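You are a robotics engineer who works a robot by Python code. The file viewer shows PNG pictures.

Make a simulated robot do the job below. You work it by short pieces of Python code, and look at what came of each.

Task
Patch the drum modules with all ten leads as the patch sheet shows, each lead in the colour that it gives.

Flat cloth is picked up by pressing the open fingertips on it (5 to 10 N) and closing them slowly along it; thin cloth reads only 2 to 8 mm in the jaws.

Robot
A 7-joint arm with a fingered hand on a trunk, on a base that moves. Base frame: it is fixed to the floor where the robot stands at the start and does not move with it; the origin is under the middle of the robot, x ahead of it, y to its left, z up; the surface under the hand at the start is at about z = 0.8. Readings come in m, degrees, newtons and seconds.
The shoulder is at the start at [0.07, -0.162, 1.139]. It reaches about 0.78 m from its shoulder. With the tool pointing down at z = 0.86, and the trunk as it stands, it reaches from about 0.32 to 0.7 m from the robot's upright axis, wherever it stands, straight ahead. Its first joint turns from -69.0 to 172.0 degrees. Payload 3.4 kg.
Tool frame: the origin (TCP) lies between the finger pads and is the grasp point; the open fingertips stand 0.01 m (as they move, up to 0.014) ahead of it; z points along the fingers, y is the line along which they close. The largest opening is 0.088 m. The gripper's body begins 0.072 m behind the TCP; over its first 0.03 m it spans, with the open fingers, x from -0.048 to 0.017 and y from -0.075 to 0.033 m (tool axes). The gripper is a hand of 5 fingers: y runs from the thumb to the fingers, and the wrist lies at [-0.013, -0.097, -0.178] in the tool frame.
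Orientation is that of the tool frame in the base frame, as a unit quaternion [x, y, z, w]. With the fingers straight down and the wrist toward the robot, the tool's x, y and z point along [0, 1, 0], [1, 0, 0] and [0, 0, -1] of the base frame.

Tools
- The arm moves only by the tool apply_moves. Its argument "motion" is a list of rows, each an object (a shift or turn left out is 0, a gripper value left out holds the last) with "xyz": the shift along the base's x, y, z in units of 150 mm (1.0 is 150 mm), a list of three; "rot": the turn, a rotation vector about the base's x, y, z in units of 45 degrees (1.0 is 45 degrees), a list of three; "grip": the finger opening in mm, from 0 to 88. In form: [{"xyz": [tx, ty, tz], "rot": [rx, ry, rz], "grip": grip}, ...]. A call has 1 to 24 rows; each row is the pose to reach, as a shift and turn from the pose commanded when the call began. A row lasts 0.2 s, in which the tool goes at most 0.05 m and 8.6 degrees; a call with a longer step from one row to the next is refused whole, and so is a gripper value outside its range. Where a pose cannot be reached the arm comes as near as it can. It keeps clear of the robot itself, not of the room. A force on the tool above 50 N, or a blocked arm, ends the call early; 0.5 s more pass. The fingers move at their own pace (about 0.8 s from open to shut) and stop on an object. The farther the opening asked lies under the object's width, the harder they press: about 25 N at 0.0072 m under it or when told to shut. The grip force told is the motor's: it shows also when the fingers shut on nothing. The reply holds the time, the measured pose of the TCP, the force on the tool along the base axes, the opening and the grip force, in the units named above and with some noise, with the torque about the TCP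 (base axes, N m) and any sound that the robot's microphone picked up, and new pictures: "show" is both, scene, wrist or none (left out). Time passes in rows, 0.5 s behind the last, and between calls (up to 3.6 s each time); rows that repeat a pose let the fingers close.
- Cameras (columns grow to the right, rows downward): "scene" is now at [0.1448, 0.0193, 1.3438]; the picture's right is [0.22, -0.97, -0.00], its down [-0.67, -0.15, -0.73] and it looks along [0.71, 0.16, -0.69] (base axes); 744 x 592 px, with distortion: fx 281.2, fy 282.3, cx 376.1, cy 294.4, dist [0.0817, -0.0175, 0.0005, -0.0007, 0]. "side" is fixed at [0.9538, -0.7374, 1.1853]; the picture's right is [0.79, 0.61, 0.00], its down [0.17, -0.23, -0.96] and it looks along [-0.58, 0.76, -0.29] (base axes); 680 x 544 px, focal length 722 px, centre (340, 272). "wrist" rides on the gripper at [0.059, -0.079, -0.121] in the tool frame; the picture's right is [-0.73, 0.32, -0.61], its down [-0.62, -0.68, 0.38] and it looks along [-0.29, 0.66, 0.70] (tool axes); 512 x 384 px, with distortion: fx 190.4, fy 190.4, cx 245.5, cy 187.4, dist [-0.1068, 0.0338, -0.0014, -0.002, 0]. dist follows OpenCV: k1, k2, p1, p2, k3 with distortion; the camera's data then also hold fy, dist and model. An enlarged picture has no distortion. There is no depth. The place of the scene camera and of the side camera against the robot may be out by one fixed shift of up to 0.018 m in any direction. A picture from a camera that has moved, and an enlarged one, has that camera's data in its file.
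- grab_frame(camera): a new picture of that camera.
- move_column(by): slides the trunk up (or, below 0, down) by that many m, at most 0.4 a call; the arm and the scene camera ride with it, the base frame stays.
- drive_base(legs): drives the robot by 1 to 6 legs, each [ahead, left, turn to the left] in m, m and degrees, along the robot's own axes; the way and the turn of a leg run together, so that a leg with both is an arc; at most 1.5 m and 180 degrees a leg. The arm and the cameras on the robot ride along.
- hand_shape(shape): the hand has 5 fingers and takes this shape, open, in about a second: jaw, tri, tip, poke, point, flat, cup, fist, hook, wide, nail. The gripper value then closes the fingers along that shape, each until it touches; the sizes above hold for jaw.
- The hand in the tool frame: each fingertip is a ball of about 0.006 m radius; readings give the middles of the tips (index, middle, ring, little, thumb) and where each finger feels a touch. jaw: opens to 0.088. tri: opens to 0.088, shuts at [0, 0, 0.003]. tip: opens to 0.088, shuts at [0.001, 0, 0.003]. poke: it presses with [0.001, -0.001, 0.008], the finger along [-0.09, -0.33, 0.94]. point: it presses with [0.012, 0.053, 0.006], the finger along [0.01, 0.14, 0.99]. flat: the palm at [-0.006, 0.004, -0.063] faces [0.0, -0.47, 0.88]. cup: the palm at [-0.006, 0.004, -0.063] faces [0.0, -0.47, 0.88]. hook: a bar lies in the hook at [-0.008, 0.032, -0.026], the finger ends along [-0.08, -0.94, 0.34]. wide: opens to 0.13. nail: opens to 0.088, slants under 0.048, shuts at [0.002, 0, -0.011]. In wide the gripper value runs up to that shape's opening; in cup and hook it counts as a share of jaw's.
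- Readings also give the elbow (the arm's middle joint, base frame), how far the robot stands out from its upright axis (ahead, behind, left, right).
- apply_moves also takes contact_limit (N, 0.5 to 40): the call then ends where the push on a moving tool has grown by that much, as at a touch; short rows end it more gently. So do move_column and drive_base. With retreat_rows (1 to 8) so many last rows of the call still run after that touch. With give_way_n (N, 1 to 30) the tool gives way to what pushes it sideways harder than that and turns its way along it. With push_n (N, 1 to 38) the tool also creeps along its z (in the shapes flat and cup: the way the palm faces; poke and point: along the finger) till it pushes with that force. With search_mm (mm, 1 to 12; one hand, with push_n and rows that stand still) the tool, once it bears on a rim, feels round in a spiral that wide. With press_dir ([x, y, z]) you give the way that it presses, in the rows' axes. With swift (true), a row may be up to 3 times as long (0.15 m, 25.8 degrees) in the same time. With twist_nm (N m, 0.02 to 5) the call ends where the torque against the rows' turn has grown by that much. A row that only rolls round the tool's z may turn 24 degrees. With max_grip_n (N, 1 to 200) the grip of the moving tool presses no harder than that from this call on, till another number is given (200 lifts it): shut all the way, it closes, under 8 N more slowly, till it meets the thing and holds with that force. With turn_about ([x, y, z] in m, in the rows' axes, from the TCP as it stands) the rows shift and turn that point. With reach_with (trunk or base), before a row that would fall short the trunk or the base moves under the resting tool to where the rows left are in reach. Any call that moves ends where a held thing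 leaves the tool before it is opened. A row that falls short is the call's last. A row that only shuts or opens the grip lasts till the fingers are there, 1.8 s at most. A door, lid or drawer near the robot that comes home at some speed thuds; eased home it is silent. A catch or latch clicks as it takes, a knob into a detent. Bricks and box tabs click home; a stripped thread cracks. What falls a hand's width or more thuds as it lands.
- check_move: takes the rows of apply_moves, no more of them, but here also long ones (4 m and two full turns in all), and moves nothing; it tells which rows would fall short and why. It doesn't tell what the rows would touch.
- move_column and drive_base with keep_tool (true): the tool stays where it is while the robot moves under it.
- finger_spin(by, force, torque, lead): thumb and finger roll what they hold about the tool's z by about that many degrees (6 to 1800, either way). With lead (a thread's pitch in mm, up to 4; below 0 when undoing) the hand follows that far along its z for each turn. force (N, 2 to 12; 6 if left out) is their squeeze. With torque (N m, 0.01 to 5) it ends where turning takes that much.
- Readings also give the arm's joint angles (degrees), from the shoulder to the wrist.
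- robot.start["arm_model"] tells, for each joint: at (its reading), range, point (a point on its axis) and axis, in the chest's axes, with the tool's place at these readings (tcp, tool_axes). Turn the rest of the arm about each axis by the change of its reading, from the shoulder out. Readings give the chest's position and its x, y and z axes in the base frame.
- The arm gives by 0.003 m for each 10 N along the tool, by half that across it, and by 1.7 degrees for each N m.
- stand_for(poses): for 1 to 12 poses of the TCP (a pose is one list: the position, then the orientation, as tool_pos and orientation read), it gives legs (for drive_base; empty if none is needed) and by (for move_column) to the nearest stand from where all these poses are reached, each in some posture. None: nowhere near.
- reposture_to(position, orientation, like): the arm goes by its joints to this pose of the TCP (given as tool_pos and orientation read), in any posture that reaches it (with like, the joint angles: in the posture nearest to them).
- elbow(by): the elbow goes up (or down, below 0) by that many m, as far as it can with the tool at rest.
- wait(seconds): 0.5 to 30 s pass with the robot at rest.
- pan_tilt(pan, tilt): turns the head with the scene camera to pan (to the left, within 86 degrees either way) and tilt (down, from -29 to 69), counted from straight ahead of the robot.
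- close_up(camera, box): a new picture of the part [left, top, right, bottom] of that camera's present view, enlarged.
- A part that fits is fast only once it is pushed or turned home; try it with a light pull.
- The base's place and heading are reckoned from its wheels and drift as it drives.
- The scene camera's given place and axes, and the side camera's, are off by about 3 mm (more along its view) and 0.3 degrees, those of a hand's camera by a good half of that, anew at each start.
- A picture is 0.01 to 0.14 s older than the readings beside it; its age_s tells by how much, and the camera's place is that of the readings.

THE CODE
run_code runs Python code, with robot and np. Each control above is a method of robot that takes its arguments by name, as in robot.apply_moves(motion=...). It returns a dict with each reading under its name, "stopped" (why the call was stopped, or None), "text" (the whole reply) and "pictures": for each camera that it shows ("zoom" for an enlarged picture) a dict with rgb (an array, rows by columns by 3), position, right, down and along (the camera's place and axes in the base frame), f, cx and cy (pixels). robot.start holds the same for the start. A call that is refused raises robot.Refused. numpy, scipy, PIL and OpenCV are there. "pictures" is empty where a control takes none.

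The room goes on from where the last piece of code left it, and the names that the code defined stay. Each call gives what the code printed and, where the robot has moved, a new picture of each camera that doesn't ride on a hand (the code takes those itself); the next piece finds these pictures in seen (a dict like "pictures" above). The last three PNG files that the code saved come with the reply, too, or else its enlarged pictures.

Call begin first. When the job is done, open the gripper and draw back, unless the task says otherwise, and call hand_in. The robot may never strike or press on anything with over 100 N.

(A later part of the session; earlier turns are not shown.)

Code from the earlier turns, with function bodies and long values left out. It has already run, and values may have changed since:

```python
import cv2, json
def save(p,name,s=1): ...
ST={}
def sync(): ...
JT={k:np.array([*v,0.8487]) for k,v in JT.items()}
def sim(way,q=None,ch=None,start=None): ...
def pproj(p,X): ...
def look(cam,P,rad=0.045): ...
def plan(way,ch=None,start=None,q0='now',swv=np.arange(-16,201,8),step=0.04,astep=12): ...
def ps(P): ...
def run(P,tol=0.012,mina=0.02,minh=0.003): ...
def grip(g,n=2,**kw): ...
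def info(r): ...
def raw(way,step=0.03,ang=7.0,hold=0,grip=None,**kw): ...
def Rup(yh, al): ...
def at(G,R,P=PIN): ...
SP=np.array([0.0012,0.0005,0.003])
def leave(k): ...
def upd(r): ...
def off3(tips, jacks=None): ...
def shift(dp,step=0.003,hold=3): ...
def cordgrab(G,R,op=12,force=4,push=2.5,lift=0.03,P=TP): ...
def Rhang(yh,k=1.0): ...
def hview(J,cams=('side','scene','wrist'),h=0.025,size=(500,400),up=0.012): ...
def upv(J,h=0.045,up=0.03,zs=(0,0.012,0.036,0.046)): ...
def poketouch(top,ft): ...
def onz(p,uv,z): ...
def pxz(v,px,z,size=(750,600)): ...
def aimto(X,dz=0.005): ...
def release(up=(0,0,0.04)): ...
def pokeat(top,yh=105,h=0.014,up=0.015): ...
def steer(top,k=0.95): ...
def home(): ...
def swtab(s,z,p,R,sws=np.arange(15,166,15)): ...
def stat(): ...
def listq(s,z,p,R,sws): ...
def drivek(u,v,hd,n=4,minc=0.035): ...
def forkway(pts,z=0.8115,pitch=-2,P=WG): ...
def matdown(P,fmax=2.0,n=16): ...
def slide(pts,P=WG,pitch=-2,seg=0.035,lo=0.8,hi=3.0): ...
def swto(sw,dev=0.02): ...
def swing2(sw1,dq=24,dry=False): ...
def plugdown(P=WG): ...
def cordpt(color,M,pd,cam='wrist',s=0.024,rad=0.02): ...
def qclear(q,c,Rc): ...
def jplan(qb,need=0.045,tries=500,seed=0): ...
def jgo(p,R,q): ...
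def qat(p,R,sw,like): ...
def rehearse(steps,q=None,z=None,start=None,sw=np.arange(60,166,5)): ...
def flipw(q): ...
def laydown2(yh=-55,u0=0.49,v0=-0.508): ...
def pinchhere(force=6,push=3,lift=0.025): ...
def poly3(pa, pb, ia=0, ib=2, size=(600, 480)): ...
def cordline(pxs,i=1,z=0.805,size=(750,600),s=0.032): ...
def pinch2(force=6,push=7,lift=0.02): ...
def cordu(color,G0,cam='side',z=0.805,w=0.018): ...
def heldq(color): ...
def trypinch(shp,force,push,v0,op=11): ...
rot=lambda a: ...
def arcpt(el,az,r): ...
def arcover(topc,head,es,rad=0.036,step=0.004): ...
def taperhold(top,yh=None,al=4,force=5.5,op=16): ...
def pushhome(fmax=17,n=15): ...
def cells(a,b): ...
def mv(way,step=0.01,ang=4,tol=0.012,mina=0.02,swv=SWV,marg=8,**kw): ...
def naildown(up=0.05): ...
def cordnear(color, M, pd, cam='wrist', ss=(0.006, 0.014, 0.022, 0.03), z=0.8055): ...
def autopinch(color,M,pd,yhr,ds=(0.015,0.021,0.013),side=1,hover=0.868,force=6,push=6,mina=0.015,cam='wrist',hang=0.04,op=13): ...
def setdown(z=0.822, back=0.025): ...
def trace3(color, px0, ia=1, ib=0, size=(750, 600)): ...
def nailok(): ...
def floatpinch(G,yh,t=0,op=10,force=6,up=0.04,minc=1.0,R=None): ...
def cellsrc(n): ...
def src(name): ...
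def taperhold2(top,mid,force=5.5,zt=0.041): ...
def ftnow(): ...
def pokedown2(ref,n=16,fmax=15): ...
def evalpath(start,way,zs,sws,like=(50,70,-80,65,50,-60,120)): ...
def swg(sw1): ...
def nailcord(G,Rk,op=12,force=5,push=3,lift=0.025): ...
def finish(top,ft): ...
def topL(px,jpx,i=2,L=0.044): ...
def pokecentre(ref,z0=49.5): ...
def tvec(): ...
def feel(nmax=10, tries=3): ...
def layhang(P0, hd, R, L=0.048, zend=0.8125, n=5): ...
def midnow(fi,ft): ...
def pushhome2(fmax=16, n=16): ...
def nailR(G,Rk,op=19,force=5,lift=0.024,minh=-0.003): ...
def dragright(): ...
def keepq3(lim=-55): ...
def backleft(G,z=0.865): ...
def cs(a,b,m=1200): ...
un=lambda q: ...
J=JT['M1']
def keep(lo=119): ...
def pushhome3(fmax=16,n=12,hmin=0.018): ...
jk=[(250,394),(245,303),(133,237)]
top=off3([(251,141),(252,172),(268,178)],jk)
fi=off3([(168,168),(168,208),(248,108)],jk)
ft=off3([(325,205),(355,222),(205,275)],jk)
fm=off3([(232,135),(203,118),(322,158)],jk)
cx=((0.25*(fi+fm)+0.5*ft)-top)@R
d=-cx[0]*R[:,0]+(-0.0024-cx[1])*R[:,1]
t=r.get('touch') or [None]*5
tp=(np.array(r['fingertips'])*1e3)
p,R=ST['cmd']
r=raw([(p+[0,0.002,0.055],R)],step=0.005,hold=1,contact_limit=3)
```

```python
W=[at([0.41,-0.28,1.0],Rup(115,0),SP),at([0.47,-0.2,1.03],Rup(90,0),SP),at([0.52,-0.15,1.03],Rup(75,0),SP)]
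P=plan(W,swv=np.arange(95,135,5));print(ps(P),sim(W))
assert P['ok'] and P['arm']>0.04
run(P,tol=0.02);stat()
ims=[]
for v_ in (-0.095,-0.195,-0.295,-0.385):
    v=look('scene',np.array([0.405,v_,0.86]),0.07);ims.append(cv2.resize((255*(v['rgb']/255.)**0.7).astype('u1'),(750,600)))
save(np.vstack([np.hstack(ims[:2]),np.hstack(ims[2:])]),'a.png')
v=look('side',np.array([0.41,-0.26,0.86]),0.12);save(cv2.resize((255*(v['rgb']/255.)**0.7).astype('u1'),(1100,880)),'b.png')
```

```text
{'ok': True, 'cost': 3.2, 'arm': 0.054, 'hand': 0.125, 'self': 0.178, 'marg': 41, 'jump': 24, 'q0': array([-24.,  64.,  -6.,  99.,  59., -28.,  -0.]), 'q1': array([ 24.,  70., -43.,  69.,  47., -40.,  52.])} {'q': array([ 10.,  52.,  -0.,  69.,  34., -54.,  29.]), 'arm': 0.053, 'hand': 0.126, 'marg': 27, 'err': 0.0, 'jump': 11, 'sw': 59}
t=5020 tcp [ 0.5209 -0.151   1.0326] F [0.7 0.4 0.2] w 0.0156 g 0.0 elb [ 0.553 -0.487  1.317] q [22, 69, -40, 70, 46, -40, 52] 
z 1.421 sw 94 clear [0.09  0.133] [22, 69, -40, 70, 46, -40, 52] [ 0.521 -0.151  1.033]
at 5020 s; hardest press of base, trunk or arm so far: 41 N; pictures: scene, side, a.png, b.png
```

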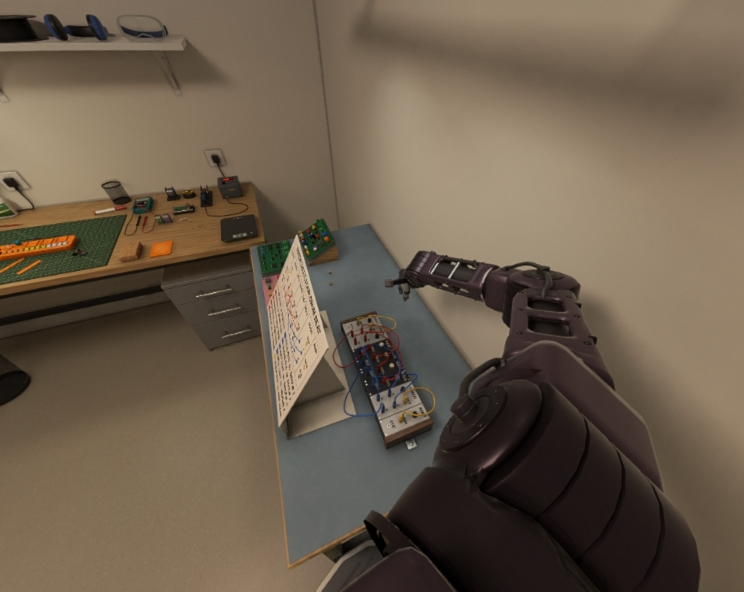

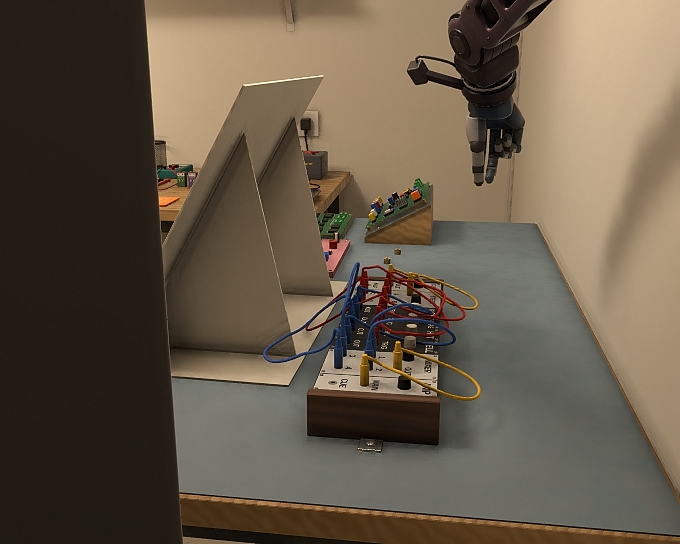

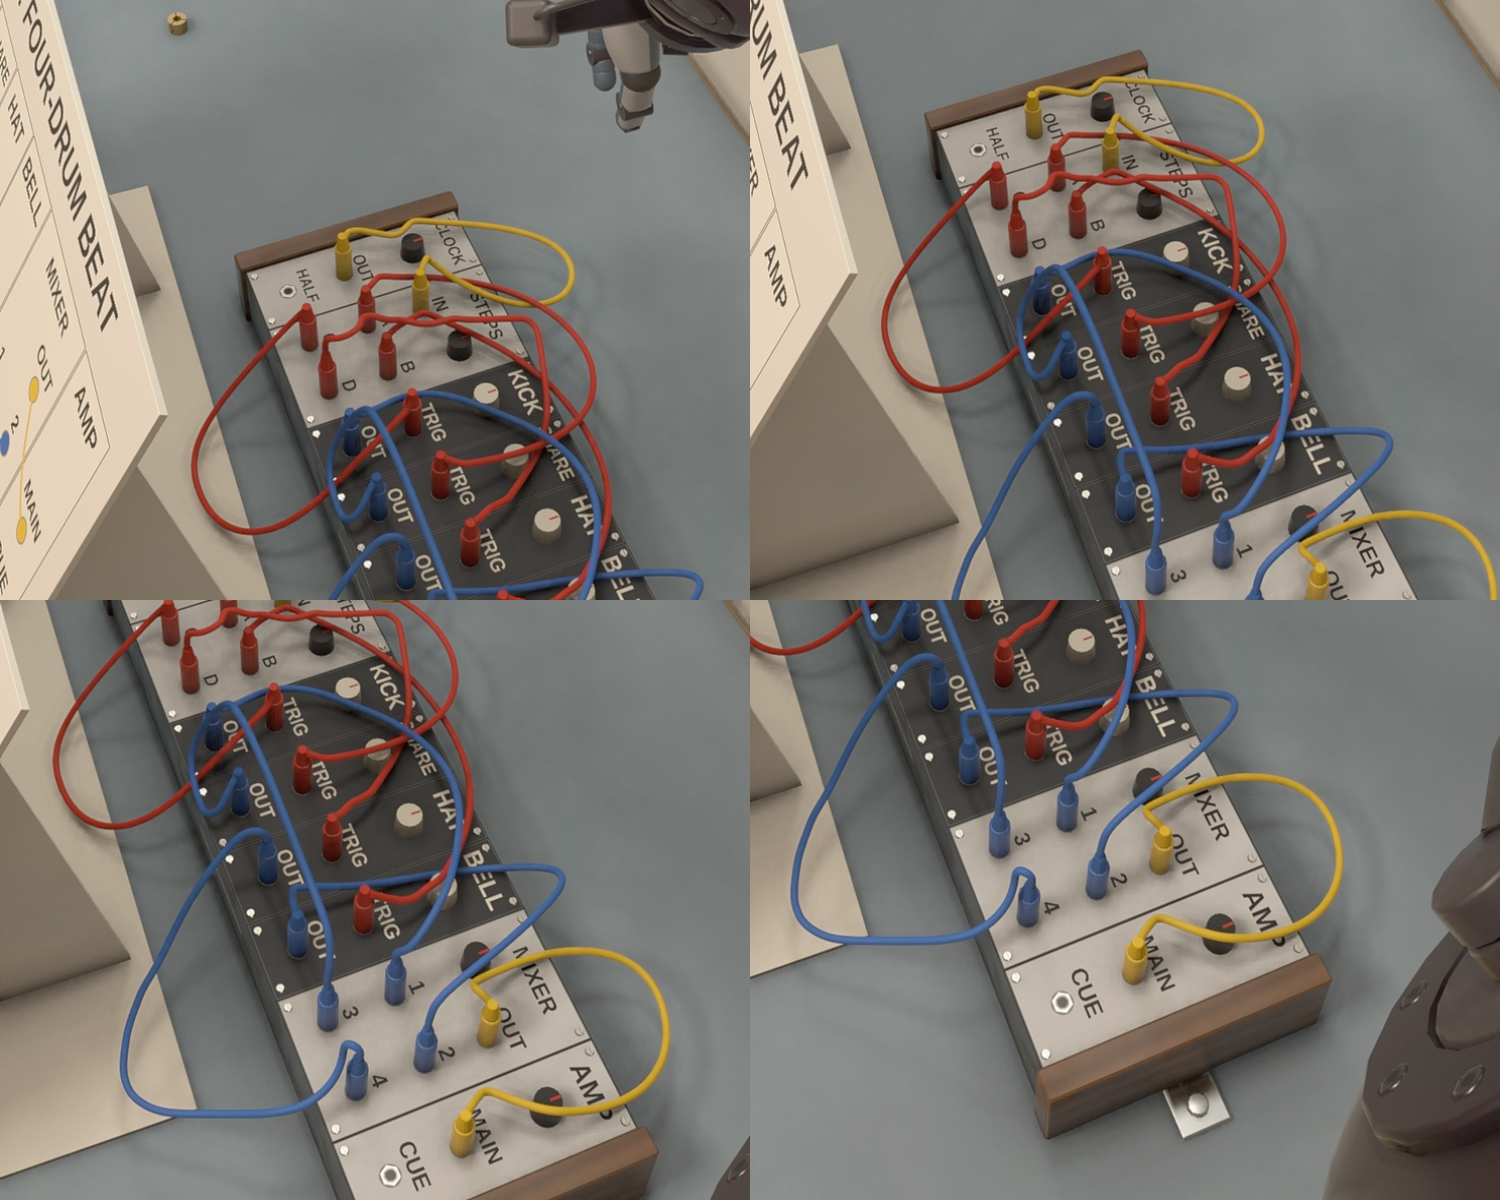

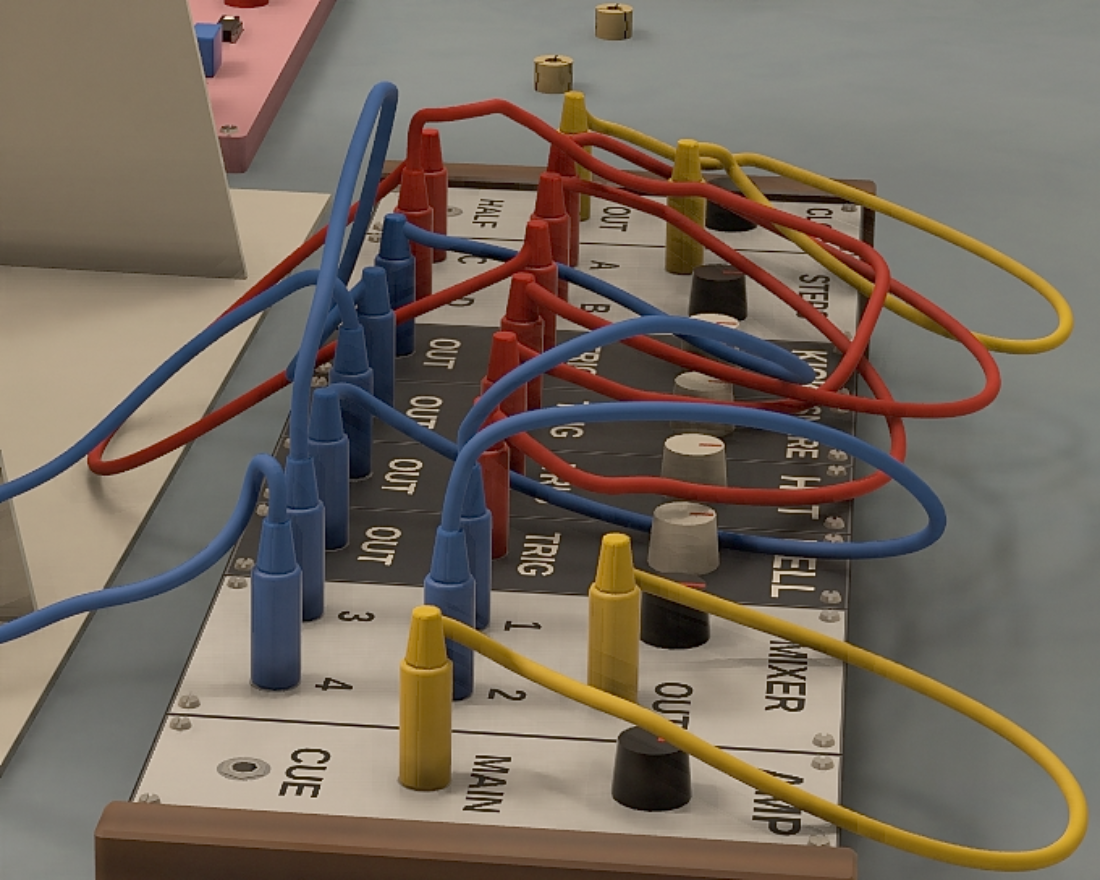

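```python
box=[180,225,444,435]
z=robot.close_up(camera='scene',box=box)['pictures']['zoom'];im=z['rgb'];print(im.shape)
save(im,'b.png')
g=cv2.cvtColor(im,cv2.COLOR_RGB2GRAY)
```

```text
(590, 744, 3)
at 5020 s; hardest press of base, trunk or arm so far: 41 N; pictures: b.png
```

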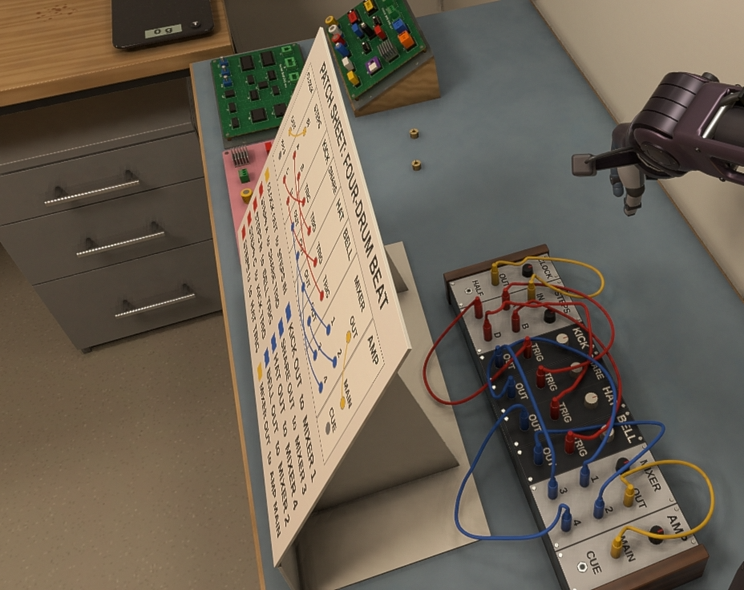

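```python
def ray(z,q): return np.array(z['along'])+np.array(z['right'])*(q[0]-z['cx'])/z['f']+np.array(z['down'])*(q[1]-z['cy'])/z['f']
cor=[(321,28),(407,348),(275,565),(240,228)];rays=[ray(z,q) for q in cor]
out=np.zeros((900,1300,3));wt=np.zeros((900,1300,1))
for bx in ([235,228,359,327],[235,290,359,389],[235,335,359,434]):
    zz=robot.close_up(camera='scene',box=bx)['pictures']['zoom']
    px=np.array([[zz['cx']+zz['f']*(r_@zz['right'])/(r_@zz['along']),zz['cy']+zz['f']*(r_@zz['down'])/(r_@zz['along'])] for r_ in rays],'f4')
    H=cv2.getPerspectiveTransform(px,np.array([[0,0],[1300,0],[1300,900],[0,900]],'f4'))
    w=cv2.warpPerspective(np.ones(zz['rgb'].shape[:2],'f4'),H,(1300,900))[...,None]>0.999
    out+=cv2.warpPerspective(zz['rgb'],H,(1300,900),flags=cv2.INTER_CUBIC)*w;wt+=w
save((out/np.maximum(wt,1)).astype('u1'),'a.png')
```

```text
at 5020 s; hardest press of base, trunk or arm so far: 41 N; pictures: a.png
```

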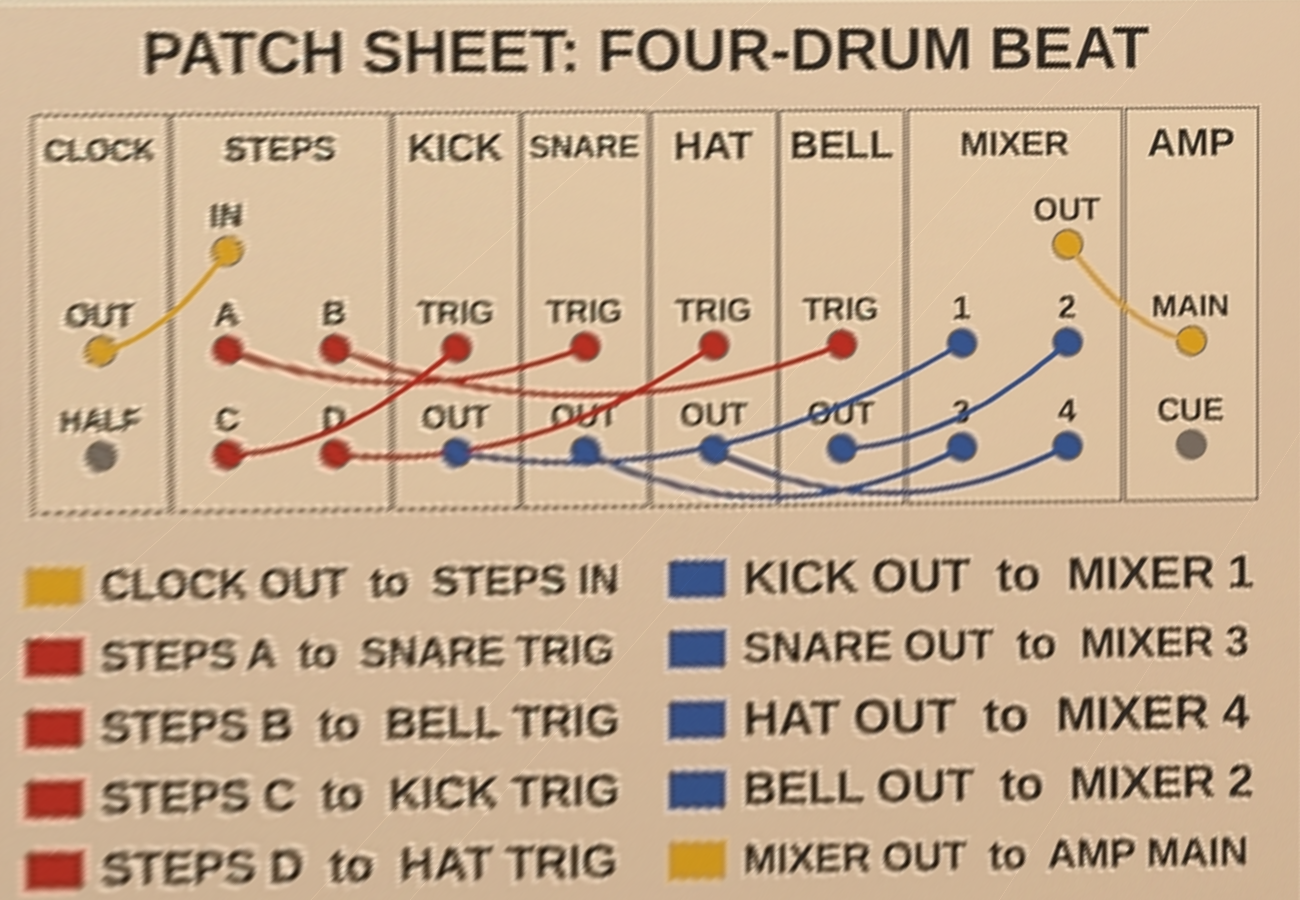

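```python
upd(robot.hand_shape(shape='jaw'));r=grip(80,5,max_grip_n=200);info(r);upd(robot.wait(seconds=5));stat()
tiles=[]
for k in ['CLK_OUT','IN','A','S_T','B','B_T','C','K_T','D','H_T','K_O','M1','S_O','M3','H_O','M4','B_O','M2','M_O','MAIN']:
    Jk=JT[k];C=Jk+[0,0,0.015];v=look('scene',C,0.03);c0=pproj(v,C[None])[0];D=(C-v['position'])@v['along'];s=300/(0.05*v['f']/D)
    A=np.array([[s,0,150-s*c0[0]],[0,s,150-s*c0[1]]]);im=cv2.warpAffine((255*(v['rgb']/255.)**0.7).astype('u1'),A,(300,300),flags=cv2.INTER_CUBIC)
    for zz in (0,0.034):
        uv=A@[*pproj(v,(Jk+[0,0,zz])[None])[0],1];cv2.circle(im,tuple(int(round(t)) for t in uv),2,(0,255,0),-1)
    cv2.putText(im,k,(5,22),0,0.7,(255,255,255),2);tiles.append(im)
save(np.vstack([np.hstack(tiles[i:i+5]) for i in range(0,20,5)]),'a.png')
```

```text
w 0.0797 g 0.0 F [ 0.6  0.1 -0.1] tips [[5.0, 45.6, 3.5], [0.1, -46.6, 1.3]] touch [None, None]  
z 1.421 sw 94 clear [0.089 0.132] [22, 69, -40, 70, 46, -40, 52] [ 0.522 -0.151  1.034]
at 5027 s; hardest press of base, trunk or arm so far: 41 N; pictures: scene, side, a.png
```

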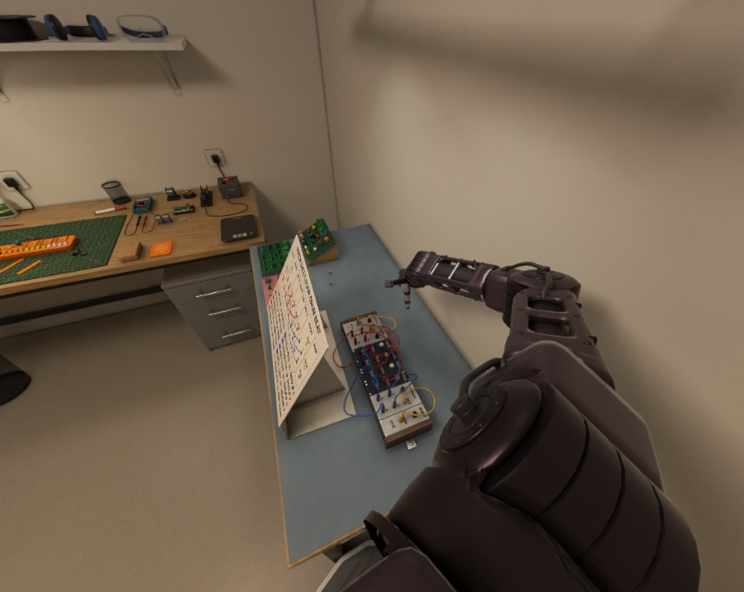

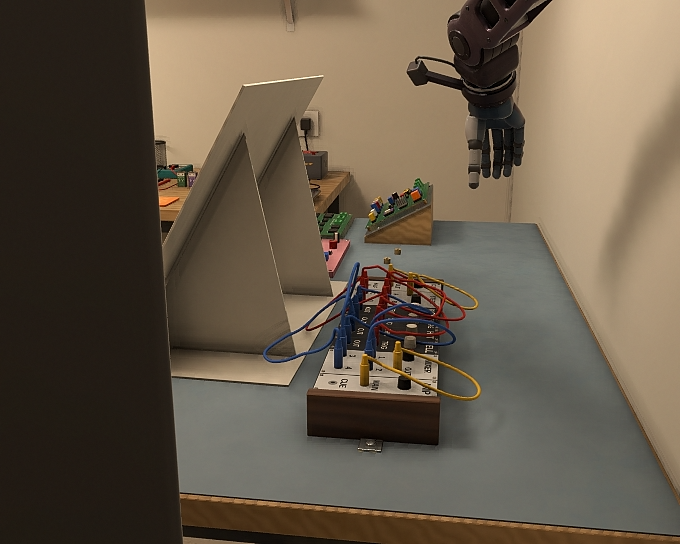

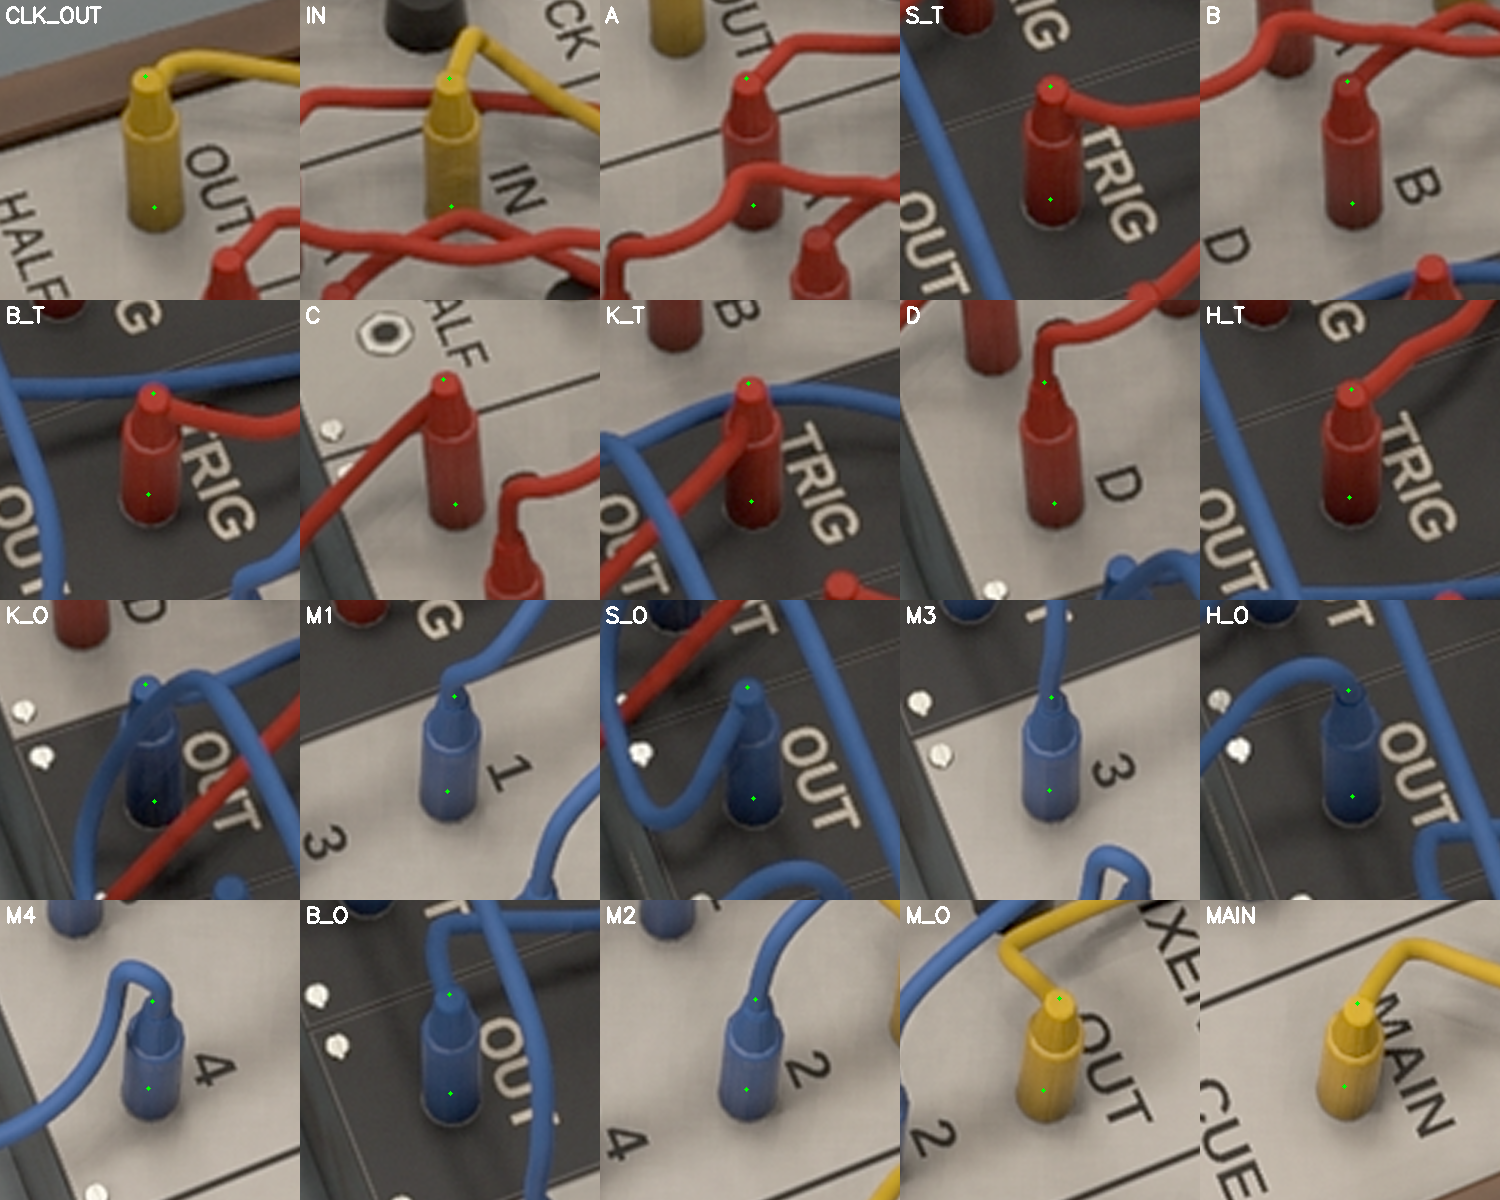

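Request:
hand_in()

```text
Handed in.
```

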